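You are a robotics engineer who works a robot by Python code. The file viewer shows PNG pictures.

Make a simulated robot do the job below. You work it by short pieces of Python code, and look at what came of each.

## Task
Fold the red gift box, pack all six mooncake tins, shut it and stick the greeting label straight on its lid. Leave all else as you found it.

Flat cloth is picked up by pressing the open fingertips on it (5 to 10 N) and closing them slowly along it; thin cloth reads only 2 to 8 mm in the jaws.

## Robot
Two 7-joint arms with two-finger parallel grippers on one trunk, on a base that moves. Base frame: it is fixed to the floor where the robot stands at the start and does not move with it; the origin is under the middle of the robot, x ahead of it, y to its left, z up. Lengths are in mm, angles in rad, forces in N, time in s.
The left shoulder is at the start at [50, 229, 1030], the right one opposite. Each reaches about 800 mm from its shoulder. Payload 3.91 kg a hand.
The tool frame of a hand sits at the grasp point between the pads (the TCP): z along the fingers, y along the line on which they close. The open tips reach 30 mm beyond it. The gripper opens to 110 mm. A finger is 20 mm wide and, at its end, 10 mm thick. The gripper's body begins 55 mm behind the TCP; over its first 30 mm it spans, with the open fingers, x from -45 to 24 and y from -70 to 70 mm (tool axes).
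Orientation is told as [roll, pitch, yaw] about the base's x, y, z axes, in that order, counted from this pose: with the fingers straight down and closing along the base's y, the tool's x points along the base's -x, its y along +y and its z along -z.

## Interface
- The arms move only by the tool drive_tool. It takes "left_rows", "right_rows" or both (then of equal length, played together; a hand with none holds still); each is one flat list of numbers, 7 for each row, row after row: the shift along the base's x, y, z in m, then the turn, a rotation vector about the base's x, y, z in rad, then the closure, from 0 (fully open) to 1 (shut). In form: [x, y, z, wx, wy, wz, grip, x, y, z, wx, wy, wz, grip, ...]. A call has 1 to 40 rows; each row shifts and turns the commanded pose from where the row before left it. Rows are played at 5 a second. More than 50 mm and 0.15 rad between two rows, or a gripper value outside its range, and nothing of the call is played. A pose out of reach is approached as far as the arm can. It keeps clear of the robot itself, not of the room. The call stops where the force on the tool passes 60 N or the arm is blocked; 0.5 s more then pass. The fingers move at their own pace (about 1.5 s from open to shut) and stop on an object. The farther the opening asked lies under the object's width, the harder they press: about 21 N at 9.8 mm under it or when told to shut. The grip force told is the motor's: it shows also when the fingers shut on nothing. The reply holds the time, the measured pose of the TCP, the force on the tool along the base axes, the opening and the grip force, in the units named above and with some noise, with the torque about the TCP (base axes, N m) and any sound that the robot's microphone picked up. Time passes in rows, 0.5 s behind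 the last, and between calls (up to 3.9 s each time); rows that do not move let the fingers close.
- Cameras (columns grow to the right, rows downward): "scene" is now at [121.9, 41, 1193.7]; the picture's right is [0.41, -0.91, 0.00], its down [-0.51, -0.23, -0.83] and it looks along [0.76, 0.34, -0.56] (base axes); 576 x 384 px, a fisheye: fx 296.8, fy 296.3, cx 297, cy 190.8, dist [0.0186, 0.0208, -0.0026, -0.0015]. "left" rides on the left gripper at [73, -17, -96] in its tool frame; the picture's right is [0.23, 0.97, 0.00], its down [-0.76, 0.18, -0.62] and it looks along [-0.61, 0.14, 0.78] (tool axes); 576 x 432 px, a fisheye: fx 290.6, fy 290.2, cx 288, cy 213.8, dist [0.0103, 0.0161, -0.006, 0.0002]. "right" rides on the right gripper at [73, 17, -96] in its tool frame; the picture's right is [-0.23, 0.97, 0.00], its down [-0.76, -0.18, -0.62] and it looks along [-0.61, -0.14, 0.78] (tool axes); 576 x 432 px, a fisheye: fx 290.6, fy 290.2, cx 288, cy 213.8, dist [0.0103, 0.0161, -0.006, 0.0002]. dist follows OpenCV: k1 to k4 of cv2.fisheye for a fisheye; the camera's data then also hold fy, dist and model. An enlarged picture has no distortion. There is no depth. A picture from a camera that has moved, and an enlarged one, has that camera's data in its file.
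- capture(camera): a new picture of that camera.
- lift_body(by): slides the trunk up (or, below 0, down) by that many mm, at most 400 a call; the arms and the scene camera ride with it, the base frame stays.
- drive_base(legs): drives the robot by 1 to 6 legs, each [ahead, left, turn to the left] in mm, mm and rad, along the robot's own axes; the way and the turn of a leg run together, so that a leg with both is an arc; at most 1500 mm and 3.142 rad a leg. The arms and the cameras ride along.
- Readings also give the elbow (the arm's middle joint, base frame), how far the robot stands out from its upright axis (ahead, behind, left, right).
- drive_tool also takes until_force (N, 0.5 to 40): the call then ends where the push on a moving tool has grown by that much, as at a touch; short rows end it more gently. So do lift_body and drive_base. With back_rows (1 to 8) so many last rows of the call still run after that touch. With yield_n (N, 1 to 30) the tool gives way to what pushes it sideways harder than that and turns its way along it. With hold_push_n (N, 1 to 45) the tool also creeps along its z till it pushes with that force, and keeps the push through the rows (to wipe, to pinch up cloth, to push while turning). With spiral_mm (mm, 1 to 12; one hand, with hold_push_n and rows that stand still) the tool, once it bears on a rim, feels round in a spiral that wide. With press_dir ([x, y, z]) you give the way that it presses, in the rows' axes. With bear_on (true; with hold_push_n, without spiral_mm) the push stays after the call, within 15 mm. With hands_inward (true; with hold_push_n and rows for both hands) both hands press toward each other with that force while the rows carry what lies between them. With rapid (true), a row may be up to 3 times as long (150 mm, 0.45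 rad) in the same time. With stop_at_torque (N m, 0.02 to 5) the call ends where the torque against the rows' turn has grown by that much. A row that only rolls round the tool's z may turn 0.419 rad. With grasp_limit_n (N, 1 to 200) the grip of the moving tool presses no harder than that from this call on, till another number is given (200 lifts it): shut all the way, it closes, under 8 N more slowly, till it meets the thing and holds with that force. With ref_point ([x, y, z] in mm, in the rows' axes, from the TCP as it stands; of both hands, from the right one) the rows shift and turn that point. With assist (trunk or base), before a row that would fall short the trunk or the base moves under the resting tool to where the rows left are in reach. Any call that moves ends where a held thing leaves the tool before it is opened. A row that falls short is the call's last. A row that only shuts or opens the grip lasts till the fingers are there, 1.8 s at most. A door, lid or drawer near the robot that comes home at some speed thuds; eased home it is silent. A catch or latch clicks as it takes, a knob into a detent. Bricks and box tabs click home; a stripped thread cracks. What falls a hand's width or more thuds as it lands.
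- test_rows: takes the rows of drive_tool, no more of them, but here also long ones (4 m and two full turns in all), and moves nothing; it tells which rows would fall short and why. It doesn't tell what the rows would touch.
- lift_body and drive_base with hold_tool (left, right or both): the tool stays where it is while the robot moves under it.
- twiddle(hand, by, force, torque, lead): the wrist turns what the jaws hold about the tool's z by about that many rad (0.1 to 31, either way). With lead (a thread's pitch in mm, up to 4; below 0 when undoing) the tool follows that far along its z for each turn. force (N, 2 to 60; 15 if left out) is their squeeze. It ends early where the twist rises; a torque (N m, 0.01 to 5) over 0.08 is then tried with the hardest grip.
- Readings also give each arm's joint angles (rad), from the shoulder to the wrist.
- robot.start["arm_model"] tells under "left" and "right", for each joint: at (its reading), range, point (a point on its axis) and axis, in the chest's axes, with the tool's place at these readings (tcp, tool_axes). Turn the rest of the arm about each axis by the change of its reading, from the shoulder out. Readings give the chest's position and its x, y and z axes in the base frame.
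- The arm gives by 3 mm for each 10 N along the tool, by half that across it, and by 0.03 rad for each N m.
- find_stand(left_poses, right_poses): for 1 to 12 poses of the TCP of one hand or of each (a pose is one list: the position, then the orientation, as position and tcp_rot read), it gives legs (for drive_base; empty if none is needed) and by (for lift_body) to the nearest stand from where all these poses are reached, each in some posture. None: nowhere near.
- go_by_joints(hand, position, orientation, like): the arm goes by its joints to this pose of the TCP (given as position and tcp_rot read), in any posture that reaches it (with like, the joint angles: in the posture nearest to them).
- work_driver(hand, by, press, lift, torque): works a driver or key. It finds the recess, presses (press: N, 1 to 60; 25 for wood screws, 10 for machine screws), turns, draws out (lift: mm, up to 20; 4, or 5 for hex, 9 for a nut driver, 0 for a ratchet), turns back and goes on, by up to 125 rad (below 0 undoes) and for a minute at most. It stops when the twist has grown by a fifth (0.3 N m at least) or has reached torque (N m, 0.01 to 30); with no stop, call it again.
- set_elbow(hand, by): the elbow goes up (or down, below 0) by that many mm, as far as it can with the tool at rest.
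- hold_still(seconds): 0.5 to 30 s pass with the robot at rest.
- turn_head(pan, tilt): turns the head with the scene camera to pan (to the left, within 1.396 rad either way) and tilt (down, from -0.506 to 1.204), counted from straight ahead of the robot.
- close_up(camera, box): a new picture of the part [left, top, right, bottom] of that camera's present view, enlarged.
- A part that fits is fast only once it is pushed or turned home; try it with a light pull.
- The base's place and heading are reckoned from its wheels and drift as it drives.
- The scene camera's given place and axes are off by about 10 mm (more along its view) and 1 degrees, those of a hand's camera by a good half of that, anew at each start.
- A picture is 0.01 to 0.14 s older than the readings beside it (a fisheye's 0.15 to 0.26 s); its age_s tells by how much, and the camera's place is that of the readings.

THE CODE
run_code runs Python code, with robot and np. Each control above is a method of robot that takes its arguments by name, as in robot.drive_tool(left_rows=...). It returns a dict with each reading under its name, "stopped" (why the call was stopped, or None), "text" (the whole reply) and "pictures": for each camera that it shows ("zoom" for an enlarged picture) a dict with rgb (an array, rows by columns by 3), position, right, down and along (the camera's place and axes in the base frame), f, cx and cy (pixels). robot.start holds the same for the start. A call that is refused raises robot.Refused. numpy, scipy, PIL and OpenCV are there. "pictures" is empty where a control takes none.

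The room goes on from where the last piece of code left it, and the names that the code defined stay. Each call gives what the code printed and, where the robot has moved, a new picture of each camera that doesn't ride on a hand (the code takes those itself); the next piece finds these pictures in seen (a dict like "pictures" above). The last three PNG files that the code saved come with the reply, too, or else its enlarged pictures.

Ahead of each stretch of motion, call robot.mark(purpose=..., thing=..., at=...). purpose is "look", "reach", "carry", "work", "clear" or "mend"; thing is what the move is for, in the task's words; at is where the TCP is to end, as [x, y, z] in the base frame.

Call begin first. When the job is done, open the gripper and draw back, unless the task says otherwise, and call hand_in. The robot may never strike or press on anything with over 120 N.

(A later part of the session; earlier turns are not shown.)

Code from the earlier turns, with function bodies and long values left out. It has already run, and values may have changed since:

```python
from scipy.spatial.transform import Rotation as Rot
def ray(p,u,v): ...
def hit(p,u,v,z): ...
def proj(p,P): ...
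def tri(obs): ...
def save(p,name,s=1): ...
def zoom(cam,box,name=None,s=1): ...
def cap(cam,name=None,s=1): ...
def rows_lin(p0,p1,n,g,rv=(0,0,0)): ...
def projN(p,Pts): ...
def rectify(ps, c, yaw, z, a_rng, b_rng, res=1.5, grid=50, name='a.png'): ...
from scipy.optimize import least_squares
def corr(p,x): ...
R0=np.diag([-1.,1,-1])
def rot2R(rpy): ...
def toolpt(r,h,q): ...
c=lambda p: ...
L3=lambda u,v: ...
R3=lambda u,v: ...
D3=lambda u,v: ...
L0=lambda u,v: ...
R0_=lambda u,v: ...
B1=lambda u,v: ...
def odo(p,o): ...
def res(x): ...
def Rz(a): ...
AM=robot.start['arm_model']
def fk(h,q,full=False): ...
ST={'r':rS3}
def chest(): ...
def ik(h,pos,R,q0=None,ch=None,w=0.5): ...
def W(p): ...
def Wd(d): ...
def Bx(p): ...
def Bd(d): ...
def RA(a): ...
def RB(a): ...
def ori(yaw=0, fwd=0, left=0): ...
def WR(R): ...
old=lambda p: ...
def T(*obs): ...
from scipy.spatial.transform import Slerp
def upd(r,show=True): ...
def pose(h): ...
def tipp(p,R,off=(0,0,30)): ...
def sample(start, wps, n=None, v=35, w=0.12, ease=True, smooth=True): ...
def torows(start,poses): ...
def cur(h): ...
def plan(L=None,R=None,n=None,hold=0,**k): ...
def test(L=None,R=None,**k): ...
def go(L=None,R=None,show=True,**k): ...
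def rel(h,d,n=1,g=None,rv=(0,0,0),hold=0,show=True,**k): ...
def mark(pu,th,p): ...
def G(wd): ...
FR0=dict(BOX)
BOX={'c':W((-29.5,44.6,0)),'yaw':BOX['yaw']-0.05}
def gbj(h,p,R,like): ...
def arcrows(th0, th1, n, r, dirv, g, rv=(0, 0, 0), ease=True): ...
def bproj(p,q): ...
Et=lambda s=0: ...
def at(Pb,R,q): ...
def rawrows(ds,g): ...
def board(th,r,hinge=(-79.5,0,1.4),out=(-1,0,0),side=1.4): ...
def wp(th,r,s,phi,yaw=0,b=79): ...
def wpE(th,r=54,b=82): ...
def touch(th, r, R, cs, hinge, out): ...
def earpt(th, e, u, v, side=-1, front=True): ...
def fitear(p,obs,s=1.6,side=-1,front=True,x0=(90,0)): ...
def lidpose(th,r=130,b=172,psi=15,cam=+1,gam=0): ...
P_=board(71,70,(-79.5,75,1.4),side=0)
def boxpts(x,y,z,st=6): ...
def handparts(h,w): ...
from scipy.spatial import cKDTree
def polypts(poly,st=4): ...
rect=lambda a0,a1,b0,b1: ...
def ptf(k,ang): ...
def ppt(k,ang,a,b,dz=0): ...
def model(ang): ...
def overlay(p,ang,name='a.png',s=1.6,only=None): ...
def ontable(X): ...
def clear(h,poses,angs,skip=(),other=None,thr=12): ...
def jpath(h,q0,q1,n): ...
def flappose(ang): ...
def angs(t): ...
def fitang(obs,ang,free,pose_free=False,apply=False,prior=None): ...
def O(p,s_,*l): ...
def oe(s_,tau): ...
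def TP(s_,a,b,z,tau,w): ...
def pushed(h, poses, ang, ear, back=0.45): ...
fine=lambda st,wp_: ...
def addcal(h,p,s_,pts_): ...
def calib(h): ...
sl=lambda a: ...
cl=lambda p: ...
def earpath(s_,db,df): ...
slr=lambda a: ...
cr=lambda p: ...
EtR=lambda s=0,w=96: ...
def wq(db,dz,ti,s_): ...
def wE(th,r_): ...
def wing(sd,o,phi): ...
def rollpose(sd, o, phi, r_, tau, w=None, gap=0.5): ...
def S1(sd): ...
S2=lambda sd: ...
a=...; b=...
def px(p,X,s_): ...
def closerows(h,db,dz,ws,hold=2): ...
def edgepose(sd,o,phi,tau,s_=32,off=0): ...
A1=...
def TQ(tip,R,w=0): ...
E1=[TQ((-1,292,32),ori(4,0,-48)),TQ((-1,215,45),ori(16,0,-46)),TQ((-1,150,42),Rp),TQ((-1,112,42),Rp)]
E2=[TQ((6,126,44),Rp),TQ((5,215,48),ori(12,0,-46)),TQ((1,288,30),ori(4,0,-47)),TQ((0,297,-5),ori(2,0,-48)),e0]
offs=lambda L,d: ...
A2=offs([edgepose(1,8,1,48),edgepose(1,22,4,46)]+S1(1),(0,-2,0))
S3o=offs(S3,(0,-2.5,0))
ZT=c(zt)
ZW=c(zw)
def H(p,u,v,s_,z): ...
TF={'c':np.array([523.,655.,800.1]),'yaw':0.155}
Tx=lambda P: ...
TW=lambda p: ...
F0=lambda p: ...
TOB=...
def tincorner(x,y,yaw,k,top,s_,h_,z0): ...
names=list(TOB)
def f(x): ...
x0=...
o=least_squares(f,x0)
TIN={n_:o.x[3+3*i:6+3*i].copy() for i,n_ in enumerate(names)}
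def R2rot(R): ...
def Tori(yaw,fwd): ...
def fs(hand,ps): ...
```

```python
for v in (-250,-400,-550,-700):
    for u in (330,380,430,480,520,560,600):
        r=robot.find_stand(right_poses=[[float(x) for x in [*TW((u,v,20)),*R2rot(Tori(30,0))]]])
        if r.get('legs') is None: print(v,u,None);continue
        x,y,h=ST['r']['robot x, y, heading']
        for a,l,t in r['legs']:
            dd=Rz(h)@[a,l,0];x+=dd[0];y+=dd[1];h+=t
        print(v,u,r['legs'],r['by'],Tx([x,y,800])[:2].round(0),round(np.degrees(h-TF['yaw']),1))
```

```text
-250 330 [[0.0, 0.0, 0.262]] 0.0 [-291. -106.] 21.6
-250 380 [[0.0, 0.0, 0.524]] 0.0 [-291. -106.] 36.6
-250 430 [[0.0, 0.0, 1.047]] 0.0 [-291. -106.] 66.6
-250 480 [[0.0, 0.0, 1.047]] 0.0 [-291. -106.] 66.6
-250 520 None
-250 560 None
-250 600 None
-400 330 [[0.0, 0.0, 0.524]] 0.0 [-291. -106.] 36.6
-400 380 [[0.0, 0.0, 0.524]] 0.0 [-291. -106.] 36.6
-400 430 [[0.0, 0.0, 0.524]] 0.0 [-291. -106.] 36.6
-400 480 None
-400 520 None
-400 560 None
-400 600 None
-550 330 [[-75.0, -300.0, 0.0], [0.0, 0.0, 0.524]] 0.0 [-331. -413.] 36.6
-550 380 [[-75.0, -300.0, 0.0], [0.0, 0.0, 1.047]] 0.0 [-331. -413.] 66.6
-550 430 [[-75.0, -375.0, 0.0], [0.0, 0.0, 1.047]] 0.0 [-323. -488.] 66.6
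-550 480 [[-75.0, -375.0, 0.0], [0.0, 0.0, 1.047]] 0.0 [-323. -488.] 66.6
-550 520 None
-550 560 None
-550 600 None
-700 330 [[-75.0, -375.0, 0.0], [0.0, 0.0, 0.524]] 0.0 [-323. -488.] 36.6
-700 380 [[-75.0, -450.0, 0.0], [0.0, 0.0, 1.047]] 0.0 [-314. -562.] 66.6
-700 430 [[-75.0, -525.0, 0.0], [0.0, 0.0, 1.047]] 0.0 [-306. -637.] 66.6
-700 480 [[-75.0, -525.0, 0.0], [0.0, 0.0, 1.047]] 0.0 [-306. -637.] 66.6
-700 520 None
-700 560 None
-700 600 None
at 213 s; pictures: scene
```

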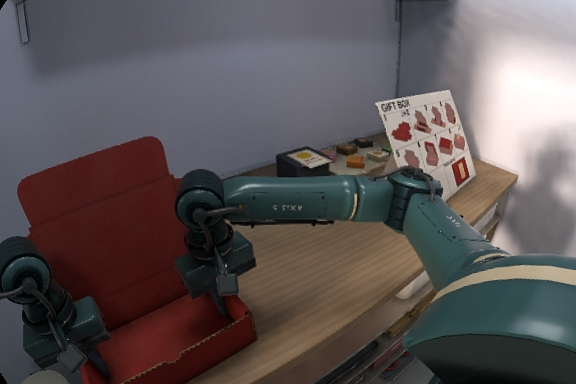

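```python
def standch(u,v,hd,z):
    return TW((u,v,z)),Rz(TF['yaw']+np.radians(hd))
RG=np.array(AM['right']['range'])
S_=np.array(AM['right']['point'][1]);E0=np.array(AM['right']['point'][3]);W0=np.array(AM['right']['point'][5])
cardc=np.array([[105,-722,0],[121,-1153,0],[265,-1135,267],[250,-713,267]],float)
uu,vv=np.meshgrid(np.linspace(0,1,45),np.linspace(0,1,32))
CARD=((1-vv)[...,None]*((1-uu)[...,None]*cardc[0]+uu[...,None]*cardc[1])+vv[...,None]*((1-uu)[...,None]*cardc[3]+uu[...,None]*cardc[2])).reshape(-1,3)
CT=cKDTree(CARD)
def armpts(h,q,ch):
    a,b,P_=fk(h,q,True);f=lambda x:Tx(ch[0]+ch[1]@x)
    S,E,Wr=f(P_[1]),f(P_[3]),f(P_[5]);t=np.linspace(0,1,16)[:,None]
    return S,E,Wr,np.vstack([S+(E-S)*t,E+(Wr-E)*t,Wr+(f(a)-Wr)*t[:8]])
def ikE(h,pos,R,ch,eup,q0):
    # eup: swivel in degrees from straight up (positive: to the right of the reach)
    cp,cR=ch;p=cR.T@(pos-cp);Rc=cR.T@R;S=np.array(AM[h]['point'][1]);Wr=p-Rc[:,2]*191
    n=(Wr-S)/np.linalg.norm(Wr-S);up=np.array([0,0,1.])-n*n[2];up/=np.linalg.norm(up);rt=np.cross(n,up)
    d=np.cos(np.radians(eup))*up+np.sin(np.radians(eup))*rt;o_=np.cross(n,d)
    def f(q):
        a,b,P_=fk(h,q,True);e=P_[3]-S
        return np.r_[a-p,300*Rot.from_matrix(b@Rc.T).as_rotvec(),30*np.arctan2(e@o_,e@d)]
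    rg=np.array(AM[h]['range'])
    s=least_squares(f,np.clip(q0,rg[:,0]+.06,rg[:,1]-.06),bounds=(rg[:,0]+.05,rg[:,1]-.05),max_nfev=60)
    return s.x,np.linalg.norm(s.fun[:6]),np.degrees(s.fun[6]/30)
def tinpose(n_,k,t,zt=14):
    yaw=(np.degrees(TIN[n_][2])+45)%90-45+90*k;R=Tori(yaw,t);return TW((*TIN[n_][:2],zt))-R[:,2]*30,R,yaw
ch=standch(-297,-830,58,360)
q0=np.array([1.8,1.0,-1.5,0.8,-0.5,1.0,-2.3])
for n_ in TIN:
    for k,t in((0,15),(0,25),(-1,0),(-1,15)):
        pos,R,yaw=tinpose(n_,k,t)
        for sw in (10,50):
            q,e,de=ikE('right',pos,R,ch,sw,q0);S,E,Wr,A_=armpts('right',q,ch)
            if e<3: print(n_,round(yaw),t,'sw',round(sw+de),q.round(2),'card',CT.query(A_)[0].min().round(0),'E',E.round(0))
            else: print(n_,round(yaw),t,sw,'no',e.round(0))
```

```text
orange 41 15 10 no 19.0
orange 41 15 50 no 14.0
orange 41 25 10 no 12.0
orange 41 25 50 no 5.0
orange -49 0 10 no 6.0
orange -49 0 sw 61 [ 1.96  1.41 -2.52  1.18 -1.27  1.09 -1.6 ] card 64.0 E [  215. -1016.   369.]
orange -49 15 10 no 5.0
orange -49 15 sw 62 [ 1.97  1.38 -2.52  1.35 -1.65  1.12 -1.26] card 56.0 E [  217. -1010.   372.]
beige 3 15 sw 11 [-0.51  2.1  -0.79  1.55 -0.48  0.26 -2.95] card 67.0 E [ 201. -985.  479.]
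beige 3 15 sw 50 [ 0.58  1.83 -1.32  1.55 -1.5   0.67 -2.37] card 42.0 E [  166. -1095.   414.]
beige 3 25 sw 10 [-0.47  2.11 -0.85  1.69 -2.57  0.07 -0.87] card 39.0 E [ 197. -988.  484.]
beige 3 25 sw 50 [ 0.74  1.87 -1.51  1.69 -1.94  0.55 -1.99] card 17.0 E [  154. -1110.   415.]
beige -87 0 sw 10 [-0.72  2.06 -0.61  1.26 -0.27  0.69 -1.57] card 95.0 E [ 214. -970.  452.]
beige -87 0 sw 50 [ 0.13  1.74 -0.85  1.26 -1.13  0.96 -1.14] card 66.0 E [  190. -1065.   398.]
beige -87 15 sw 10 [-0.86  2.14 -0.45  1.29 -0.67  0.74 -1.15] card 93.0 E [ 219. -937.  451.]
beige -87 15 sw 50 [-0.49  1.75 -0.23  1.29 -1.39  1.1  -0.88] card 67.0 E [  205. -1036.   396.]
brown 1 15 10 no 6.0
brown 1 15 sw 51 [ 1.8   1.36 -2.52  0.88 -1.14  0.83 -2.73] card 65.0 E [  220. -1002.   361.]
brown 1 25 10 no 7.0
brown 1 25 sw 59 [ 1.92  1.5  -2.52  1.12 -1.59  0.7  -2.41] card 48.0 E [  205. -1040.   356.]
brown -89 0 10 no 10.0
brown -89 0 50 no 10.0
brown -89 15 10 no 11.0
brown -89 15 50 no 11.0
black -20 15 10 no 8.0
black -20 15 sw 50 [ 1.41  1.41 -2.14  0.62 -1.09  0.92 -2.63] card 50.0 E [  214. -1016.   339.]
black -20 25 10 no 9.0
black -20 25 sw 55 [ 1.86  1.54 -2.52  0.93 -1.51  0.75 -2.27] card 45.0 E [  199. -1052.   350.]
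black -110 0 10 no 30.0
black -110 0 50 no 30.0
black -110 15 10 no 41.0
black -110 15 50 no 41.0
pink -39 15 10 no 5.0
pink -39 15 sw 50 [ 1.55  1.03 -2.28  0.66 -1.24  1.05 -1.82] card 59.0 E [ 234. -901.  343.]
pink -39 25 10 no 4.0
pink -39 25 sw 50 [ 1.61  1.05 -2.35  0.85 -1.52  1.01 -1.54] card 61.0 E [ 234. -906.  352.]
pink -129 0 10 no 11.0
pink -129 0 50 no 11.0
pink -129 15 10 no 48.0
pink -129 15 50 no 48.0
green 4 15 sw 22 [ 0.03  1.97 -1.2   1.5  -0.78  0.36 -2.95] card 52.0 E [  174. -1061.   463.]
green 4 15 sw 50 [ 0.94  1.92 -1.69  1.49 -1.39  0.65 -2.66] card 31.0 E [  138. -1128.   410.]
green 4 25 sw 13 [-0.09  2.02 -1.22  1.63 -0.72  0.02 -2.95] card 28.0 E [  177. -1047.   476.]
green 4 25 sw 50 [ 1.04  1.99 -1.81  1.63 -1.76  0.48 -2.34] card 8.0 E [  120. -1144.   411.]
green -86 0 sw 10 [-0.51  1.96 -0.85  1.2  -0.26  0.73 -1.75] card 87.0 E [  205. -1011.   445.]
green -86 0 sw 50 [ 0.76  1.78 -1.49  1.2  -1.1   0.98 -1.35] card 56.0 E [  169. -1097.   393.]
green -86 15 sw 10 [-0.67  2.03 -0.67  1.29 -0.69  0.7  -1.3 ] card 87.0 E [ 212. -981.  450.]
green -86 15 sw 50 [ 0.38  1.74 -1.12  1.29 -1.42  1.06 -1.03] card 58.0 E [  183. -1077.   396.]
at 213 s; pictures: none, as the robot has not moved
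```

```python
m=AM['right'];print([k for k in m]);print({k:m[k] for k in m if k not in('at','range','point','axis')})
def fkaxes(h,q):
    m=AM[h];R=np.eye(3);t=np.zeros(3);out=[]
    for i in range(7):
        a=np.array(m['axis'][i]);a=a/np.linalg.norm(a);p=np.array(m['point'][i])
        out.append((R@p+t,R@a))
        Ri=Rot.from_rotvec(a*(q[i]-m['at'][i])).as_matrix();t=t+R@(p-Ri@p);R=R@Ri
    return out
for p_,a in fkaxes('right',np.zeros(7)): print(p_.round(1),a.round(3))
a,b=fk('right',np.zeros(7));print(a.round(1),b.round(3))
import time;t0=time.time();ikE('right',*tinpose('brown',0,15)[:2],ch,40,q0);print(time.time()-t0)
```

```text
['at', 'range', 'point', 'axis', 'slides', 'tcp', 'tool_axes']
{'slides': [False, False, False, False, False, False, False], 'tcp': [414.0, -45.4, -94.2], 'tool_axes': [[-1.0, 0.0003, 0.0], [0.0003, 1.0, 0.0001], [0.0, 0.0001, -1.0]]}
[  50.  -164.6    0. ] [ 0. -1.  0.]
[  50. -229.    0.] [-1.  0. -0.]
[  50. -229.  -93.] [ 0. -0. -1.]
[  70. -229. -310.] [ 0. -1.  0.]
[  50.  -229.1 -406.1] [ 0. -0. -1.]
[  50.1 -229.  -610.1] [ 0. -1. -0.]
[  50.1 -229.  -665.1] [-0.  0. -1.]
[  50.1 -229.  -800.1] [[-1. -0. -0.]
 [-0.  1.  0.]
 [ 0.  0. -1.]]
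0.22553801536560059
at 213 s; pictures: none, as the robot has not moved
```

```python
def rx(a):c_,s_=np.cos(a),np.sin(a);return np.array([[1,0,0],[0,c_,-s_],[0,s_,c_]])
def ry(a):c_,s_=np.cos(a),np.sin(a);return np.array([[c_,0,s_],[0,1,0],[-s_,0,c_]])
LU=np.hypot(20,310);LF=np.hypot(20,300);AU=np.arctan2(20,310);AF=np.arctan2(20,300)
wrap=lambda a:(a+np.pi)%(2*np.pi)-np.pi
def aik(pos,R,ch,sw):
    # right arm, all branches; sw: swivel (deg) from straight up, positive to the right of the reach
    cp,cR=ch;Rc=cR.T@R;Wr=cR.T@(pos-cp)-Rc[:,2]*190-[50,-229,0];d=np.linalg.norm(Wr)
    cs=(d*d-LU*LU-LF*LF)/(2*LU*LF)
    if cs>=1: return []
    q4=np.arccos(cs)+AU+AF
    e0=np.array([20,0,-310.]);w0=e0+ry(-q4)@[-20,0,-300];n0=w0/d;d0=e0-n0*(e0@n0);d0/=np.linalg.norm(d0)
    n=Wr/d;up=np.array([0,0,1.])-n*n[2];up/=np.linalg.norm(up);d1=np.cos(np.radians(sw))*up+np.sin(np.radians(sw))*np.cross(n,up)
    M=np.c_[n,d1,np.cross(n,d1)]@np.c_[n0,d0,np.cross(n0,d0)].T
    a,b,c_=Rot.from_matrix(M).as_euler('YXZ');N=(M@ry(-q4)).T@Rc@R0.T
    e,f_,g_=Rot.from_matrix(N).as_euler('ZYZ');out=[]
    for s3 in((-a,-b,-c_),(-a+np.pi,np.pi+b,-c_+np.pi)):
        for w3 in((-e,-f_,-g_),(-e+np.pi,f_,-g_+np.pi)):
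            q=wrap(np.array([*s3,q4,*w3]));out.append(q)
    return [q for q in out if (q>RG[:,0]).all() and (q<RG[:,1]).all()]
pos,R,_=tinpose('brown',0,15);print([q.round(2) for q in aik(pos,R,ch,55)])
def simc(h,q,poses,ch=None,Wt=None,sub=4):
    # least joint motion along world poses
    cp,cR=ch or chest();q=np.array(q,float);rg=np.array(AM[h]['range']);Q=[]
    for p,R in poses:
        pt=cR.T@(p-cp);Rt=cR.T@R
        for it in range(sub*2):
            a,b=fk(h,q);ax=fkaxes(h,q);J=np.array([np.r_[np.cross(z_,a-o_)/1000,z_] for o_,z_ in ax]).T
            e=np.r_[(pt-a)/1000,Rot.from_matrix(Rt@b.T).as_rotvec()]/max(sub-it,1)
            free=np.ones(7)
            for _ in range(3):
                Jf=J*free;dq=free*(Jf.T@np.linalg.solve(Jf@Jf.T+1e-5*np.eye(6),e))
                bad=((q+dq<rg[:,0])|(q+dq>rg[:,1]))&(free>0)
                if not bad.any(): break
                free[bad]=0
            q=np.clip(q+dq,rg[:,0],rg[:,1])
        Q.append(q.copy())
    return np.array(Q)
wp=lambda ps:[(W(p),Rz(BOX['yaw'])@R) for p,R,g in ps]
def chk(q,start,wps,qe):
    Q=simc('left',q,wp(sample(start,wps,v=30,w=0.12)));print(Q[-1].round(2),qe)
chk([2.11,0.35,-2.08,1.75,-1.06,1.18,-0.46],((-3.4,131,92),ori(90,0,-3),0),A1[:3]+[((-2,323,18),ori(0,0,-48),1)],[1.54,1.18,-1.79,1.69,-0.76,1.06,-3.02])
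chk([1.54,1.18,-1.79,1.69,-0.76,1.06,-3.02],((-2,323,18),ori(0,0,-48),1),E1,[1.72,0.79,-1.86,1.86,-0.92,0.74,-2.1])
chk([1.72,0.79,-1.86,1.86,-0.92,0.74,-2.1],E1[-1],E2,[1.46,1.1,-1.79,1.7,-0.78,0.96,-2.99])
chk([1.46,1.1,-1.79,1.7,-0.78,0.96,-2.99],E2[-1],A2,[1.94,0.61,-1.83,1.82,-1.08,1.08,-2.09])
chk([1.94,0.61,-1.83,1.82,-1.08,1.08,-2.09],A2[-1],S3o,[1.93,0.26,-2.01,1.69,-1.24,1.22,-1.9])
```

```text
[array([ 1.69,  1.39, -2.33,  0.88,  1.91, -0.86,  0.43]), array([ 1.69,  1.39, -2.33,  0.88, -1.23,  0.86, -2.71])]
[ 1.39  1.18 -1.62  1.68 -0.81  1.1  -2.98] [1.54, 1.18, -1.79, 1.69, -0.76, 1.06, -3.02]
[ 1.75  0.78 -1.93  1.86 -0.87  0.7  -2.15] [1.72, 0.79, -1.86, 1.86, -0.92, 0.74, -2.1]
[ 1.41  1.11 -1.73  1.69 -0.81  0.96 -2.98] [1.46, 1.1, -1.79, 1.7, -0.78, 0.96, -2.99]
[ 1.94  0.6  -1.84  1.81 -1.08  1.08 -2.1 ] [1.94, 0.61, -1.83, 1.82, -1.08, 1.08, -2.09]
[ 1.94  0.26 -2.02  1.69 -1.23  1.2  -1.91] [1.93, 0.26, -2.01, 1.69, -1.24, 1.22, -1.9]
at 213 s; pictures: none, as the robot has not moved
```

```python
def axpts(q,ch,tcp):
    M=ry(-q[0])@rx(-q[1])@Rz(-q[2]);S=np.array([50,-229,0.]);E=S+M@[20,0,-310];Wr=E+M@ry(-q[3])@[-20,0,-300]
    f=lambda x:Tx(ch[0]+ch[1]@x);S,E,Wr=f(S),f(E),f(Wr);t=np.linspace(0,1,14)[:,None]
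    return E,np.vstack([S+(E-S)*t,E+(Wr-E)*t,Wr+(Tx(tcp)-Wr)*t[:6]])
def stand_s(vs,hd,z,u=-295):
    off=Rz(np.radians(hd))@[50,-229,0];return standch(u,vs-off[1],hd,z)
def best(pos,R,ch,sws=range(-20,91,10)):
    b=(-1,None,None)
    for sw in sws:
        qs=[q for q in aik(pos,R,ch,sw) if (np.minimum(q-RG[:,0],RG[:,1]-q)>0.1).all() and q[3]>0.5]
        if not qs: continue
        d=CT.query(axpts(qs[0],ch,pos)[1])[0].min()
        if d>b[0]: b=(d,sw,qs)
    return b
t0=time.time()
for hd in (45,60,75,90):
  for vs in (-820,-900,-980):
    for z in (360,410,460):
        ch=stand_s(vs,hd,z);row=[]
        for n_ in TIN:
            bb=max(((*best(*tinpose(n_,k,t)[:2],ch,range(0,71,10))[:2],k,t) for k,t in (((0,10),(0,20),(0,28)) if n_ in('brown','black','pink') else ((0,0),(0,10),(-1,0)))),key=lambda x:x[0])
            row.append('%s %3.0f sw%s k%d t%d'%(n_[:3],*bb))
        print(hd,vs,z,'|'.join(row))
print(time.time()-t0)
```

```text
45 -820 360 ora  83 sw0 k0 t10|bei  77 sw10 k-1 t0|bro  43 sw50 k0 t20|bla  31 sw40 k0 t28|pin  50 sw50 k0 t20|gre  62 sw10 k0 t0
45 -820 410 ora  70 sw50 k0 t0|bei  66 sw20 k0 t10|bro  55 sw40 k0 t20|bla  -1 swNone k0 t10|pin  61 sw40 k0 t28|gre  58 sw10 k0 t10
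45 -820 460 ora  81 sw40 k0 t0|bei  74 sw30 k0 t0|bro  58 sw30 k0 t28|bla  -1 swNone k0 t10|pin  -1 swNone k0 t10|gre  51 sw30 k0 t10
45 -900 360 ora  80 sw20 k0 t10|bei  84 sw10 k-1 t0|bro  51 sw50 k0 t20|bla  40 sw40 k0 t20|pin  45 sw40 k0 t20|gre  78 sw0 k0 t0
45 -900 410 ora  74 sw50 k0 t0|bei  65 sw50 k0 t0|bro  65 sw40 k0 t20|bla  49 sw40 k0 t28|pin  46 sw40 k0 t28|gre  68 sw10 k0 t10
45 -900 460 ora  84 sw40 k-1 t0|bei  77 sw40 k0 t0|bro  67 sw30 k0 t28|bla  -1 swNone k0 t10|pin  -1 swNone k0 t10|gre  67 sw40 k0 t0
45 -980 360 ora  65 sw50 k0 t0|bei  71 sw20 k0 t10|bro  52 sw50 k0 t20|bla  44 sw50 k0 t20|pin  -1 swNone k0 t10|gre  82 sw10 k-1 t0
45 -980 410 ora  72 sw50 k0 t0|bei  70 sw50 k0 t0|bro  64 sw40 k0 t20|bla  57 sw40 k0 t28|pin  -1 swNone k0 t10|gre  65 sw30 k0 t10
45 -980 460 ora  79 sw40 k-1 t0|bei  82 sw40 k0 t0|bro  62 sw40 k0 t28|bla  -1 swNone k0 t10|pin  -1 swNone k0 t10|gre  75 sw40 k0 t0
60 -820 360 ora 106 sw0 k-1 t0|bei  93 sw0 k0 t0|bro  93 sw0 k0 t20|bla  70 sw10 k0 t28|pin  67 sw50 k0 t10|gre  81 sw0 k0 t0
60 -820 410 ora 110 sw10 k0 t0|bei  99 sw0 k0 t0|bro  82 sw20 k0 t28|bla  61 sw30 k0 t28|pin  88 sw40 k0 t20|gre  85 sw0 k0 t0
60 -820 460 ora  97 sw40 k-1 t0|bei  88 sw30 k0 t0|bro  88 sw20 k0 t20|bla  -1 swNone k0 t10|pin  91 sw30 k0 t20|gre  82 sw10 k0 t0
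60 -900 360 ora 106 sw0 k-1 t0|bei  99 sw0 k-1 t0|bro  93 sw20 k0 t20|bla  86 sw0 k0 t28|pin  67 sw50 k0 t20|gre  91 sw0 k0 t0
60 -900 410 ora 100 sw10 k0 t10|bei 105 sw0 k-1 t0|bro  79 sw40 k0 t10|bla  77 sw30 k0 t20|pin  80 sw40 k0 t20|gre  97 sw0 k0 t0
60 -900 460 ora 101 sw40 k-1 t0|bei  90 sw40 k0 t0|bro  93 sw30 k0 t20|bla  80 sw20 k0 t28|pin  75 sw30 k0 t28|gre  86 sw30 k-1 t0
60 -980 360 ora  93 sw10 k0 t10|bei 100 sw0 k-1 t0|bro  88 sw10 k0 t28|bla  88 sw10 k0 t28|pin  52 sw40 k0 t20|gre  97 sw0 k-1 t0
60 -980 410 ora  89 sw50 k0 t0|bei 105 sw10 k-1 t0|bro  79 sw50 k0 t20|bla  79 sw40 k0 t20|pin  -1 swNone k0 t10|gre 102 sw0 k-1 t0
60 -980 460 ora  99 sw40 k0 t0|bei  88 sw50 k0 t0|bro  93 sw30 k0 t20|bla  86 sw20 k0 t20|pin  -1 swNone k0 t10|gre  80 sw20 k0 t10
75 -820 360 ora 111 sw0 k0 t0|bei  99 sw0 k0 t0|bro 101 sw0 k0 t20|bla  78 sw10 k0 t28|pin 108 sw0 k0 t20|gre  87 sw0 k0 t0
75 -820 410 ora 117 sw0 k0 t0|bei 105 sw0 k0 t0|bro 107 sw0 k0 t20|bla  48 sw60 k0 t20|pin  93 sw40 k0 t10|gre  91 sw0 k0 t0
75 -820 460 ora 118 sw10 k0 t0|bei 107 sw0 k0 t0|bro  99 sw20 k0 t20|bla  73 sw20 k0 t28|pin 104 sw30 k0 t20|gre  47 sw70 k-1 t0
75 -900 360 ora 111 sw0 k-1 t0|bei 104 sw0 k-1 t0|bro 100 sw20 k0 t20|bla  97 sw0 k0 t20|pin  73 sw50 k0 t10|gre  96 sw0 k-1 t0
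75 -900 410 ora 117 sw0 k0 t0|bei 110 sw0 k-1 t0|bro 106 sw20 k0 t20|bla 100 sw0 k0 t20|pin  92 sw40 k0 t20|gre 102 sw0 k0 t0
75 -900 460 ora 107 sw10 k0 t10|bei 113 sw0 k-1 t0|bro 107 sw20 k0 t20|bla  95 sw10 k0 t28|pin  91 sw30 k0 t20|gre 104 sw0 k0 t0
75 -980 360 ora 107 sw10 k0 t0|bei 105 sw0 k-1 t0|bro 104 sw10 k0 t20|bla 103 sw0 k0 t20|pin  61 sw50 k0 t20|gre 101 sw0 k-1 t0
75 -980 410 ora 112 sw20 k0 t0|bei 111 sw0 k-1 t0|bro 102 sw30 k0 t20|bla 102 sw0 k0 t28|pin  65 sw40 k0 t28|gre 106 sw0 k-1 t0
75 -980 460 ora 107 sw40 k-1 t0|bei 113 sw10 k-1 t0|bro 103 sw30 k0 t20|bla 100 sw20 k0 t20|pin  -1 swNone k0 t10|gre 109 sw0 k-1 t0
90 -820 360 ora 109 sw0 k0 t0|bei  96 sw0 k0 t0|bro  98 sw0 k0 t20|bla  61 sw30 k0 t28|pin 104 sw0 k0 t20|gre  74 sw20 k0 t0
90 -820 410 ora 115 sw0 k0 t0|bei  93 sw20 k0 t0|bro  71 sw50 k0 t20|bla  41 sw60 k0 t28|pin 108 sw0 k0 t20|gre  65 sw40 k0 t0
90 -820 460 ora 117 sw0 k0 t0|bei  65 sw60 k0 t0|bro  43 sw70 k0 t28|bla  41 sw70 k0 t28|pin 105 sw0 k0 t20|gre  55 sw60 k0 t0
90 -900 360 ora 108 sw0 k0 t0|bei 102 sw0 k-1 t0|bro  97 sw20 k0 t20|bla  92 sw0 k0 t20|pin  93 sw10 k0 t20|gre  94 sw0 k0 t0
90 -900 410 ora 115 sw0 k0 t0|bei 108 sw0 k-1 t0|bro 102 sw20 k0 t20|bla  62 sw50 k0 t28|pin  86 sw40 k0 t20|gre  96 sw10 k-1 t0
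90 -900 460 ora 117 sw0 k0 t0|bei 111 sw0 k-1 t0|bro  63 sw70 k0 t20|bla  48 sw70 k0 t28|pin  85 sw20 k0 t28|gre  72 sw50 k0 t0
90 -980 360 ora 104 sw10 k0 t0|bei 103 sw0 k-1 t0|bro 100 sw10 k0 t20|bla  99 sw0 k0 t20|pin  55 sw50 k0 t20|gre  99 sw0 k-1 t0
90 -980 410 ora 110 sw10 k0 t0|bei 109 sw0 k-1 t0|bro 105 sw10 k0 t20|bla 103 sw0 k0 t20|pin  61 sw30 k0 t28|gre 104 sw0 k-1 t0
90 -980 460 ora 108 sw30 k-1 t0|bei 112 sw0 k-1 t0|bro 104 sw10 k0 t20|bla  98 sw0 k0 t28|pin  -1 swNone k0 t10|gre 107 sw0 k-1 t0
6.792500257492065
at 213 s; pictures: none, as the robot has not moved
```

```python
def jfk(q):
    M=np.eye(3);o_=np.array([50,-229,0.]);O_=[];Z=[]
    for i,(ax,off) in enumerate((((0,-1,0),None),((-1,0,0),None),((0,0,-1),(20,0,-310)),((0,-1,0),(-20,0,-300)),((0,0,-1),None),((0,-1,0),None),((0,0,-1),(0,0,-190)))):
        O_.append(o_);Z.append(M@ax);M=M@(ry(-q[i]) if ax[1] else rx(-q[i]) if ax[0] else Rz(-q[i]))
        if off: o_=o_+M@off
    return o_,M@R0,np.array(O_),np.array(Z)
def simr(q,poses,ch,sub=3):
    cp,cR=ch;q=np.array(q,float);Q=[];Er=[]
    for p,R in poses:
        pt=cR.T@(p-cp);Rt=cR.T@R
        for it in range(sub+1):
            a,b,O_,Z=jfk(q);J=np.c_[np.cross(Z,a-O_)/1000,Z].T;D=Rt@b.T
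            e=np.r_[(pt-a)/1000,0.5*np.array([D[2,1]-D[1,2],D[0,2]-D[2,0],D[1,0]-D[0,1]])]/max(sub-it,1);free=np.ones(7)
            for _ in range(3):
                Jf=J*free;dq=free*(Jf.T@np.linalg.solve(Jf@Jf.T+2e-5*np.eye(6),e))
                bad=((q+dq<RG[:,0])|(q+dq>RG[:,1]))&(free>0)
                if not bad.any(): break
                free[bad]=0
            q=np.clip(q+dq,RG[:,0],RG[:,1])
        Q.append(q.copy());Er.append(np.linalg.norm(e[:3])*1000+300*np.linalg.norm(e[3:]))
    return np.array(Q),np.array(Er)
def slotpose(bx,a,b,t,zt=13):
    R=Tori(bx[2],t);return TW(np.array([bx[0],bx[1],zt])+Rz(np.radians(bx[2]))@[a,b,0])-R[:,2]*30,R
UP=np.array([0,0,1.])
def mid(Ra,Rb,f): return Slerp([0,1],Rot.from_matrix([Ra,Rb]))(f).as_matrix()
def trip(A,B):
    # A at the tray, B at the box (world poses): waypoints from A to B
    a,b=Tx(A[0]),Tx(B[0])
    return [(A[0]+UP*70,A[1],0),(TW((a[0]-15,a[1]+25,235)),mid(A[1],B[1],.1),0),(TW((330,0.45*a[1]+0.55*-780,350)),mid(A[1],B[1],.35),0),(TW((170,-720,345)),mid(A[1],B[1],.7),0),(TW((b[0]-20,0.75*b[1]+0.25*-700,215)),mid(A[1],B[1],.95),0),(B[0]+UP*85,B[1],0),(B[0],B[1],0)]
ORD=[('pink',0,20,30,68),('brown',0,20,30,0),('black',0,20,30,-68),('orange',-1,0,-34,68),('beige',-1,0,-34,0),('green',-1,0,-34,-68)]
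def simall(ch,bx,sw,ORD,verbose=False):
    st=(TW((170,-720,345)),Tori(-10,10));qs=[q for q in aik(*st,ch,sw) if q[5]>0]
    if not qs: return None
    q=qs[0];out=[];prevB=None
    for n_,k,t,a,b in ORD:
        A=tinpose(n_,k,t)[:2];B=slotpose(bx,a,b,t)
        if prevB is None: back=trip(A,B)[:3][::-1]+[(*A,0)];s0=st
        else: back=trip(A,prevB)[:-1][::-1]+[(*A,0)];s0=prevB
        ps=sample((*s0,0),back,v=40,w=0.13);n1=len(ps);ps+=sample((*A,0),trip(A,B),v=40,w=0.13)
        Q,Er=simr(q,[p[:2] for p in ps],ch);q=Q[-1];prevB=B
        cl_=min(CT.query(axpts(Q[i],ch,ps[i][0])[1])[0].min() for i in range(max(n1-8,0),n1+8))
        mg=np.minimum(Q-RG[:,0],RG[:,1]-Q)
        out.append('%s c%3.0f e%2.0f m%.2f(j%d) dq%.2f'%(n_[:3],cl_,Er.max(),mg.min(),mg.min(0).argmin()+1,np.abs(np.diff(Q,axis=0)).max()))
        if verbose: print(n_,Q[n1-1].round(2),axpts(Q[n1-1],ch,A[0])[0].round(0),Q[-1].round(2))
    return ' | '.join(out)
t0=time.time()
for hd in (66,78):
  for z in (410,450):
    for sw in (30,50,70):
        print(hd,z,sw,simall(stand_s(-900,hd,z),(150,-465,6),sw,ORD))
print(time.time()-t0)
```

```text
66 410 30 None
66 410 50 pin c  5 e654 m0.00(j1) dq1.11 | bro c 76 e150 m0.00(j6) dq0.79 | bla c 80 e90 m0.00(j1) dq1.05 | ora c 81 e40 m0.00(j1) dq0.89 | bei c 77 e 1 m0.00(j6) dq0.19 | gre c 63 e 1 m0.01(j6) dq0.17
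66 410 70 pin c 23 e590 m0.00(j2) dq1.05 | bro c 76 e136 m0.00(j1) dq0.83 | bla c 80 e90 m0.00(j1) dq1.05 | ora c 81 e40 m0.00(j6) dq0.51 | bei c 77 e 1 m0.00(j6) dq0.19 | gre c 63 e 1 m0.01(j6) dq0.17
66 450 30 None
66 450 50 pin c110 e234 m0.00(j2) dq1.11 | bro c 58 e170 m0.00(j2) dq0.54 | bla c 83 e125 m0.00(j2) dq0.94 | ora c 93 e 1 m0.05(j6) dq0.21 | bei c 91 e 1 m0.14(j6) dq0.21 | gre c 79 e 2 m0.07(j3) dq0.23
66 450 70 pin c107 e470 m0.02(j2) dq0.81 | bro c 63 e168 m0.00(j2) dq0.64 | bla c 83 e125 m0.00(j2) dq0.94 | ora c 93 e 1 m0.05(j6) dq0.21 | bei c 91 e 1 m0.14(j6) dq0.21 | gre c 79 e 2 m0.07(j3) dq0.23
78 410 30 None
78 410 50 pin c 39 e110 m0.00(j1) dq0.29 | bro c 92 e95 m0.00(j6) dq0.66 | bla c 94 e46 m0.00(j2) dq0.48 | ora c103 e109 m0.01(j2) dq0.25 | bei c 88 e94 m0.01(j1) dq0.43 | gre c 82 e37 m0.00(j1) dq0.22
78 410 70 pin c 57 e109 m0.00(j1) dq0.23 | bro c 92 e95 m0.00(j6) dq0.66 | bla c 94 e46 m0.00(j2) dq0.48 | ora c103 e109 m0.01(j2) dq0.25 | bei c 88 e95 m0.00(j1) dq0.43 | gre c 82 e37 m0.00(j1) dq0.22
78 450 30 None
78 450 50 pin c 42 e144 m0.01(j2) dq0.26 | bro c107 e128 m0.00(j2) dq0.45 | bla c 97 e83 m0.00(j2) dq0.84 | ora c110 e129 m0.00(j1) dq0.29 | bei c105 e114 m0.01(j1) dq0.30 | gre c 94 e69 m0.01(j1) dq0.24
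78 450 70 pin c 61 e144 m0.01(j2) dq0.27 | bro c107 e128 m0.01(j2) dq0.62 | bla c 38 e 3 m0.01(j6) dq0.57 | ora c100 e 3 m0.02(j3) dq0.25 | bei c 45 e 1 m0.08(j6) dq0.21 | gre c 22 e 1 m0.07(j6) dq0.16
6.548022270202637
at 213 s; pictures: none, as the robot has not moved
```

```python
def trip(A,B):
    a,b=Tx(A[0]),Tx(B[0])
    return [(A[0]+UP*60,A[1],0),(TW((0.5*a[0]+0.5*420,0.45*a[1]+0.55*-760,185)),mid(A[1],B[1],.2),0),(TW((365,-675,245)),mid(A[1],B[1],.5),0),(TW((250,-615,255)),mid(A[1],B[1],.8),0),(TW((b[0]-5,0.55*b[1]+0.45*-560,195)),B[1],0),(B[0]+UP*80,B[1],0),(B[0],B[1],0)]
def simall(ch,bx,sw,ORD,flip=False,verbose=False):
    st=(TW((250,-615,255)),Tori(-5,15));qs=[q for q in aik(*st,ch,sw) if (q[5]>0)!=flip]
    if not qs: return None
    q=qs[0];out=[];prevB=None
    for n_,k,t,a,b in ORD:
        A=tinpose(n_,k,t)[:2];B=slotpose(bx,a,b,t)
        if prevB is None: back=trip(A,B)[:3][::-1]+[(*A,0)];s0=st
        else: back=trip(A,prevB)[:-1][::-1]+[(*A,0)];s0=prevB
        ps=sample((*s0,0),back,v=40,w=0.13);n1=len(ps);ps+=sample((*A,0),trip(A,B),v=40,w=0.13)
        Q,Er=simr(q,[p[:2] for p in ps],ch);q=Q[-1];prevB=B
        cl_=min(CT.query(axpts(Q[i],ch,ps[i][0])[1])[0].min() for i in range(max(n1-9,0),n1+9))
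        mg=np.minimum(Q-RG[:,0],RG[:,1]-Q)
        out.append('%s c%3.0f e%2.0f m%.2f(j%d) dq%.2f'%(n_[:3],cl_,Er.max(),mg.min(),mg.min(0).argmin()+1,np.abs(np.diff(Q,axis=0)).max()))
        if verbose: print(n_,Q[n1-1].round(2),axpts(Q[n1-1],ch,A[0])[0].round(0),Q[-1].round(2))
    return ' | '.join(out)
ORD=[('black',0,24,30,0),('brown',0,18,30,68),('pink',0,15,30,-68),('green',-1,0,-34,68),('beige',-1,0,-34,0),('orange',-1,0,-34,-68)]
for hd in (62,70,78):
  for z in (390,430):
    for sw in (40,55,70):
        print(hd,z,sw,simall(stand_s(-860,hd,z),(155,-400,12),sw,ORD))
```

```text
62 390 40 bla c 66 e124 m0.00(j2) dq0.18 | bro c 11 e173 m0.00(j2) dq0.15 | pin c116 e229 m0.00(j1) dq0.42 | gre c  5 e49 m0.00(j2) dq0.54 | bei c 77 e 1 m0.00(j6) dq0.23 | ora c 72 e 1 m0.00(j6) dq0.16
62 390 55 bla c 66 e124 m0.01(j2) dq0.20 | bro c 11 e172 m0.01(j2) dq0.16 | pin c121 e277 m0.00(j2) dq1.19 | gre c  6 e50 m0.00(j6) dq0.53 | bei c 77 e 1 m0.00(j6) dq0.23 | ora c 72 e 1 m0.00(j6) dq0.16
62 390 70 bla c  5 e123 m0.01(j2) dq0.15 | bro c 11 e172 m0.01(j1) dq0.17 | pin c127 e546 m0.00(j2) dq0.68 | gre c  5 e50 m0.00(j2) dq0.52 | bei c 77 e 1 m0.00(j6) dq0.23 | ora c 72 e 1 m0.00(j6) dq0.16
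62 430 40 bla c 65 e156 m0.02(j2) dq0.18 | bro c 18 e206 m0.00(j2) dq0.16 | pin c 37 e607 m0.00(j1) dq1.64 | gre c  4 e77 m0.00(j1) dq0.56 | bei c 88 e 3 m0.00(j6) dq0.24 | ora c 77 e 2 m0.00(j6) dq0.18
62 430 55 bla c 67 e156 m0.02(j2) dq0.22 | bro c 17 e206 m0.00(j2) dq0.16 | pin c133 e223 m0.00(j2) dq1.38 | gre c 84 e80 m0.00(j2) dq0.65 | bei c 88 e 3 m0.00(j6) dq0.24 | ora c 77 e 2 m0.00(j6) dq0.18
62 430 70 bla c  4 e 9 m0.00(j3) dq0.26 | bro c 82 e 8 m0.01(j3) dq0.38 | pin c 84 e 2 m0.32(j3) dq0.24 | gre c 22 e 1 m0.15(j3) dq0.24 | bei c 51 e 7 m0.03(j3) dq0.30 | ora c 89 e 1 m0.26(j3) dq0.18
70 390 40 bla c 83 e102 m0.00(j2) dq0.19 | bro c  1 e152 m0.00(j2) dq0.20 | pin c 16 e139 m0.00(j1) dq0.44 | gre c 82 e137 m0.00(j2) dq0.25 | bei c  4 e124 m0.00(j2) dq0.16 | ora c  3 e71 m0.00(j6) dq0.40
70 390 55 bla c 82 e102 m0.01(j2) dq0.19 | bro c  2 e137 m0.00(j2) dq0.22 | pin c 21 e124 m0.00(j2) dq0.41 | gre c 82 e135 m0.00(j2) dq0.23 | bei c  4 e123 m0.01(j2) dq0.16 | ora c  4 e70 m0.01(j2) dq0.30
70 390 70 bla c 81 e101 m0.01(j2) dq0.31 | bro c  1 e136 m0.00(j1) dq0.20 | pin c 19 e123 m0.00(j1) dq0.62 | gre c 82 e137 m0.00(j1) dq0.26 | bei c  4 e124 m0.01(j2) dq0.16 | ora c  4 e70 m0.01(j2) dq0.30
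70 430 40 bla c 88 e122 m0.00(j2) dq0.19 | bro c 96 e106 m0.00(j2) dq0.29 | pin c 55 e 2 m0.00(j6) dq0.24 | gre c 90 e 1 m0.03(j6) dq0.24 | bei c 98 e 2 m0.03(j6) dq0.24 | ora c101 e 2 m0.03(j6) dq0.18
70 430 55 bla c 88 e122 m0.00(j2) dq0.19 | bro c 96 e106 m0.00(j2) dq0.29 | pin c 55 e 2 m0.01(j6) dq0.24 | gre c 90 e 1 m0.03(j6) dq0.24 | bei c 98 e 2 m0.03(j6) dq0.24 | ora c101 e 2 m0.03(j6) dq0.18
70 430 70 bla c  5 e55 m0.00(j6) dq0.41 | bro c 96 e 1 m0.01(j6) dq0.24 | pin c 55 e 2 m0.00(j6) dq0.24 | gre c 90 e 1 m0.03(j6) dq0.24 | bei c 98 e 2 m0.03(j6) dq0.24 | ora c101 e 2 m0.03(j6) dq0.18
78 390 40 bla c 87 e67 m0.00(j2) dq0.18 | bro c 95 e127 m0.00(j2) dq0.37 | pin c  6 e113 m0.01(j1) dq0.36 | gre c 85 e111 m0.01(j2) dq0.20 | bei c 92 e97 m0.01(j1) dq0.42 | ora c105 e41 m0.00(j1) dq0.21
78 390 55 bla c 85 e67 m0.00(j2) dq0.20 | bro c 95 e127 m0.00(j2) dq0.38 | pin c 79 e113 m0.00(j1) dq0.38 | gre c 85 e110 m0.02(j2) dq0.19 | bei c 92 e97 m0.00(j1) dq0.38 | ora c105 e35 m0.00(j1) dq0.20
78 390 70 bla c 83 e67 m0.01(j2) dq0.25 | bro c 95 e111 m0.00(j2) dq0.38 | pin c 79 e97 m0.00(j2) dq0.40 | gre c 86 e111 m0.01(j2) dq0.19 | bei c 93 e97 m0.00(j2) dq0.33 | ora c106 e35 m0.00(j2) dq0.19
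78 430 40 bla c100 e100 m0.00(j2) dq0.35 | bro c104 e83 m0.00(j2) dq0.38 | pin c 87 e 1 m0.13(j6) dq0.24 | gre c 82 e 1 m0.13(j3) dq0.24 | bei c 98 e 1 m0.18(j6) dq0.24 | ora c109 e 1 m0.19(j6) dq0.17
78 430 55 bla c100 e99 m0.01(j2) dq0.36 | bro c104 e83 m0.01(j2) dq0.38 | pin c 88 e 1 m0.13(j6) dq0.24 | gre c 81 e 1 m0.13(j3) dq0.24 | bei c 98 e 1 m0.18(j6) dq0.24 | ora c109 e 1 m0.19(j6) dq0.17
78 430 70 bla c100 e99 m0.00(j3) dq0.37 | bro c104 e83 m0.01(j2) dq0.38 | pin c 88 e 1 m0.13(j6) dq0.24 | gre c 81 e 1 m0.13(j3) dq0.24 | bei c 98 e 1 m0.18(j6) dq0.24 | ora c109 e 1 m0.19(j6) dq0.17
at 213 s; pictures: none, as the robot has not moved
```

```python
def simall2(ch,bx,sw,ORD,flip=False,verbose=False):
    st=(TW((250,-615,255)),Tori(-5,15));qs=[q for q in aik(*st,ch,sw) if (q[5]>0)!=flip]
    if not qs: return None
    q=qs[0];out=[];prevB=None
    for n_,k,t,a,b in ORD:
        A=tinpose(n_,k,t)[:2];B=slotpose(bx,a,b,t)
        if prevB is None: back=trip(A,B)[:3][::-1]+[(*A,0)];s0=st
        else: back=trip(A,prevB)[:-1][::-1]+[(*A,0)];s0=prevB
        ps=sample((*s0,0),back,v=45,w=0.14);n1=len(ps);ps+=sample((*A,0),trip(A,B),v=45,w=0.14)
        Q,Er=simr(q,[p[:2] for p in ps],ch,sub=2);q=Q[-1];prevB=B
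        cl_=min(CT.query(axpts(Q[i],ch,ps[i][0])[1])[0].min() for i in range(max(n1-9,0),n1+9,2))
        mg=np.minimum(Q-RG[:,0],RG[:,1]-Q)
        out.append('%s c%3.0f e%2.0f m%.2f(j%d) dq%.2f'%(n_[:3],cl_,Er.max(),mg.min(),mg.min(0).argmin()+1,np.abs(np.diff(Q,axis=0)).max()))
        if verbose: print(n_,Q[n1-1].round(2),axpts(Q[n1-1],ch,A[0])[0].round(0),Q[-1].round(2))
        if Er.max()>8 or cl_<55: return ' | '.join(out) if verbose else None
    return ' | '.join(out)
t0=time.time()
for hd in (50,58,66,74,82,90,98):
  for z in (350,400,450,480):
   for vs in (-860,-920):
    for sw in (35,55,75,90):
      for fl in (False,True):
        s_=simall2(stand_s(vs,hd,z),(155,vs+455,12),sw,ORD,fl)
        if s_: print(hd,z,vs,sw,fl,s_)
print(time.time()-t0)
```

```text
58 450 -860 90 False bla c 66 e 6 m0.22(j7) dq0.32 | bro c 83 e 5 m0.05(j7) dq0.27 | pin c 66 e 3 m0.35(j4) dq0.28 | gre c 78 e 8 m0.00(j3) dq0.38 | bei c 83 e 4 m0.31(j3) dq0.28 | ora c 89 e 2 m0.48(j6) dq0.21
58 450 -860 90 True bla c 66 e 6 m0.39(j5) dq0.32 | bro c 83 e 5 m0.43(j4) dq0.27 | pin c 66 e 3 m0.35(j4) dq0.28 | gre c 78 e 8 m0.00(j3) dq0.38 | bei c 83 e 4 m0.31(j3) dq0.28 | ora c 89 e 2 m0.48(j6) dq0.21
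66 450 -920 90 False bla c 90 e 5 m0.31(j3) dq0.31 | bro c 95 e 4 m0.29(j7) dq0.27 | pin c 62 e 3 m0.27(j4) dq0.27 | gre c 74 e 4 m0.03(j3) dq0.27 | bei c 90 e 4 m0.25(j3) dq0.26 | ora c 97 e 2 m0.49(j6) dq0.17
66 450 -920 90 True bla c 90 e 5 m0.31(j3) dq0.31 | bro c 95 e 4 m0.43(j6) dq0.27 | pin c 62 e 3 m0.27(j4) dq0.27 | gre c 74 e 4 m0.03(j3) dq0.27 | bei c 90 e 4 m0.25(j3) dq0.26 | ora c 97 e 2 m0.49(j6) dq0.17
49.72708058357239
at 213 s; pictures: none, as the robot has not moved
```

```python
def cyc(ch,q,s0,wps,show=True,step=2):
    ps=sample((*s0,0),wps,v=45,w=0.14);Q,Er=simr(q,[p[:2] for p in ps],ch,sub=2)
    if show:
        for i in list(range(0,len(ps)-1,step))+[len(ps)-1]:
            E,A_=axpts(Q[i],ch,ps[i][0]);print('  ',Tx(ps[i][0]).round(0),Q[i].round(2),'E',E.round(0),'c%3.0f e%3.0f'%(CT.query(A_)[0].min(),Er[i]))
    return Q[-1]
for hd,z,vs,sw,fl in ((90,400,-880,45,False),):
    ch=stand_s(vs,hd,z);bx=(155,vs+455,12);st=(TW((250,-615,255)),Tori(-5,15));q=[q for q in aik(*st,ch,sw) if (q[5]>0)!=fl][0]
    A=tinpose('black',0,24)[:2];B=slotpose(bx,30,0,24)
    q=cyc(ch,q,st,trip(A,B)[:3][::-1]+[(*A,0)]);print();q=cyc(ch,q,A,trip(A,B));print()
    A2t=tinpose('brown',0,18)[:2];q=cyc(ch,q,B,trip(A2t,B)[:-1][::-1]+[(*A2t,0)])
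```

```text
[ 272. -623.  254.] [ 0.07  2.25 -0.56  1.9  -1.3   1.04 -1.39] E [ 182. -876.  587.] c137 e  0
   [ 349. -663.  247.] [ 0.15  2.25 -0.79  1.81 -1.4   0.92 -1.52] E [ 184. -894.  584.] c117 e  1
   [ 404. -720.  235.] [ 0.25  2.25 -1.02  1.72 -1.39  0.82 -1.65] E [ 186. -915.  578.] c130 e  1
   [ 443. -798.  213.] [ 0.37  2.25 -1.3   1.65 -1.34  0.69 -1.8 ] E [ 187. -941.  570.] c153 e  1
   [ 477. -877.  186.] [ 0.52  2.22 -1.58  1.52 -1.25  0.59 -1.97] E [ 194. -964.  548.] c166 e  1
   [ 514. -965.  152.] [ 0.79  2.15 -1.9   1.27 -1.09  0.56 -2.27] E [ 203. -994.  505.] c156 e  2
   [  535. -1023.   105.] [ 1.12  2.07 -2.23  1.   -0.97  0.56 -2.46] E [  214. -1006.   448.] c123 e  2
   [  535. -1023.    41.] [ 1.59  2.06 -2.48  0.85 -1.24  0.59 -2.4 ] E [  213. -1015.   382.] c 70 e  9

   [  535. -1023.    66.] [ 1.45  2.08 -2.35  0.92 -1.24  0.61 -2.38] E [  211. -1020.   402.] c 87 e  1
   [  529. -1004.   131.] [ 1.16  2.17 -2.04  1.11 -1.28  0.68 -2.32] E [  200. -1031.   455.] c132 e  1
   [ 495. -919.  170.] [ 0.88  2.21 -1.75  1.41 -1.41  0.72 -2.03] E [  194. -1014.   505.] c157 e  1
   [ 461. -839.  199.] [ 0.75  2.22 -1.5   1.59 -1.52  0.82 -1.83] E [ 193. -996.  527.] c162 e  1
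   [ 425. -758.  224.] [ 0.66  2.17 -1.24  1.69 -1.58  0.98 -1.69] E [ 200. -972.  530.] c142 e  1
   [ 380. -689.  242.] [ 0.58  2.09 -0.99  1.76 -1.64  1.14 -1.57] E [ 211. -948.  522.] c120 e  1
   [ 309. -646.  252.] [ 0.54  2.04 -0.8   1.93 -1.7   1.28 -1.43] E [ 217. -933.  516.] c114 e  1
   [ 236. -603.  254.] [ 0.44  1.86 -0.54  2.05 -1.78  1.48 -1.31] E [ 234. -898.  479.] c153 e  2
   [ 182. -532.  225.] [ 0.51  1.21 -0.32  1.95 -2.22  1.99 -1.41] E [ 222. -807.  310.] c 53 e  7
   [ 169. -463.  179.] [ 0.69  0.99 -0.51  1.7  -2.43  1.92 -1.52] E [ 188. -753.  273.] c 59 e  1
   [ 172. -421.  107.] [ 0.71  0.85 -0.6   1.43 -2.55  1.72 -1.57] E [ 160. -730.  249.] c 71 e  1
   [ 172. -421.   40.] [ 0.64  0.8  -0.64  1.32 -2.6   1.57 -1.55] E [ 148. -733.  229.] c 72 e  0

   [ 172. -421.   64.] [ 0.66  0.82 -0.63  1.36 -2.59  1.62 -1.56] E [ 153. -733.  236.] c 71 e  0
   [ 172. -430.  145.] [ 0.73  0.9  -0.57  1.52 -2.51  1.82 -1.57] E [ 169. -732.  261.] c 69 e  1
   [ 169. -496.  204.] [ 0.62  1.08 -0.43  1.84 -2.34  1.98 -1.48] E [ 204. -776.  286.] c 52 e  2
   [ 207. -570.  243.] [ 0.09  1.56 -0.02  2.02 -1.95  1.73 -1.35] E [ 244. -860.  398.] c132 e 13
   [ 268. -627.  255.] [-1.1   1.32  1.29  2.02 -2.    1.78 -1.61] E [ 239. -930.  368.] c103 e  1
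   [ 350. -665.  247.] [-1.1   1.2   1.34  1.83 -2.04  1.72 -1.87] E [ 230. -962.  353.] c 91 e  1
   [ 407. -721.  232.] [-1.11  1.08  1.39  1.69 -2.07  1.65 -2.09] E [ 217. -993.  340.] c 84 e  1
   [ 451. -796.  204.] [-1.13  0.95  1.41  1.57 -2.09  1.55 -2.3 ] E [  198. -1027.   326.] c 75 e  1
   [ 492. -866.  165.] [-1.12  0.88  1.39  1.36 -2.08  1.42 -2.51] E [  186. -1042.   318.] c 59 e  1
   [ 524. -921.  106.] [-1.04  0.89  1.29  1.07 -2.05  1.25 -2.7 ] E [  186. -1034.   304.] c 34 e  1
   [ 524. -921.   43.] [-0.9   0.89  1.1   0.94 -2.07  1.11 -2.73] E [  186. -1017.   281.] c 10 e  0
at 213 s; pictures: none, as the robot has not moved
```

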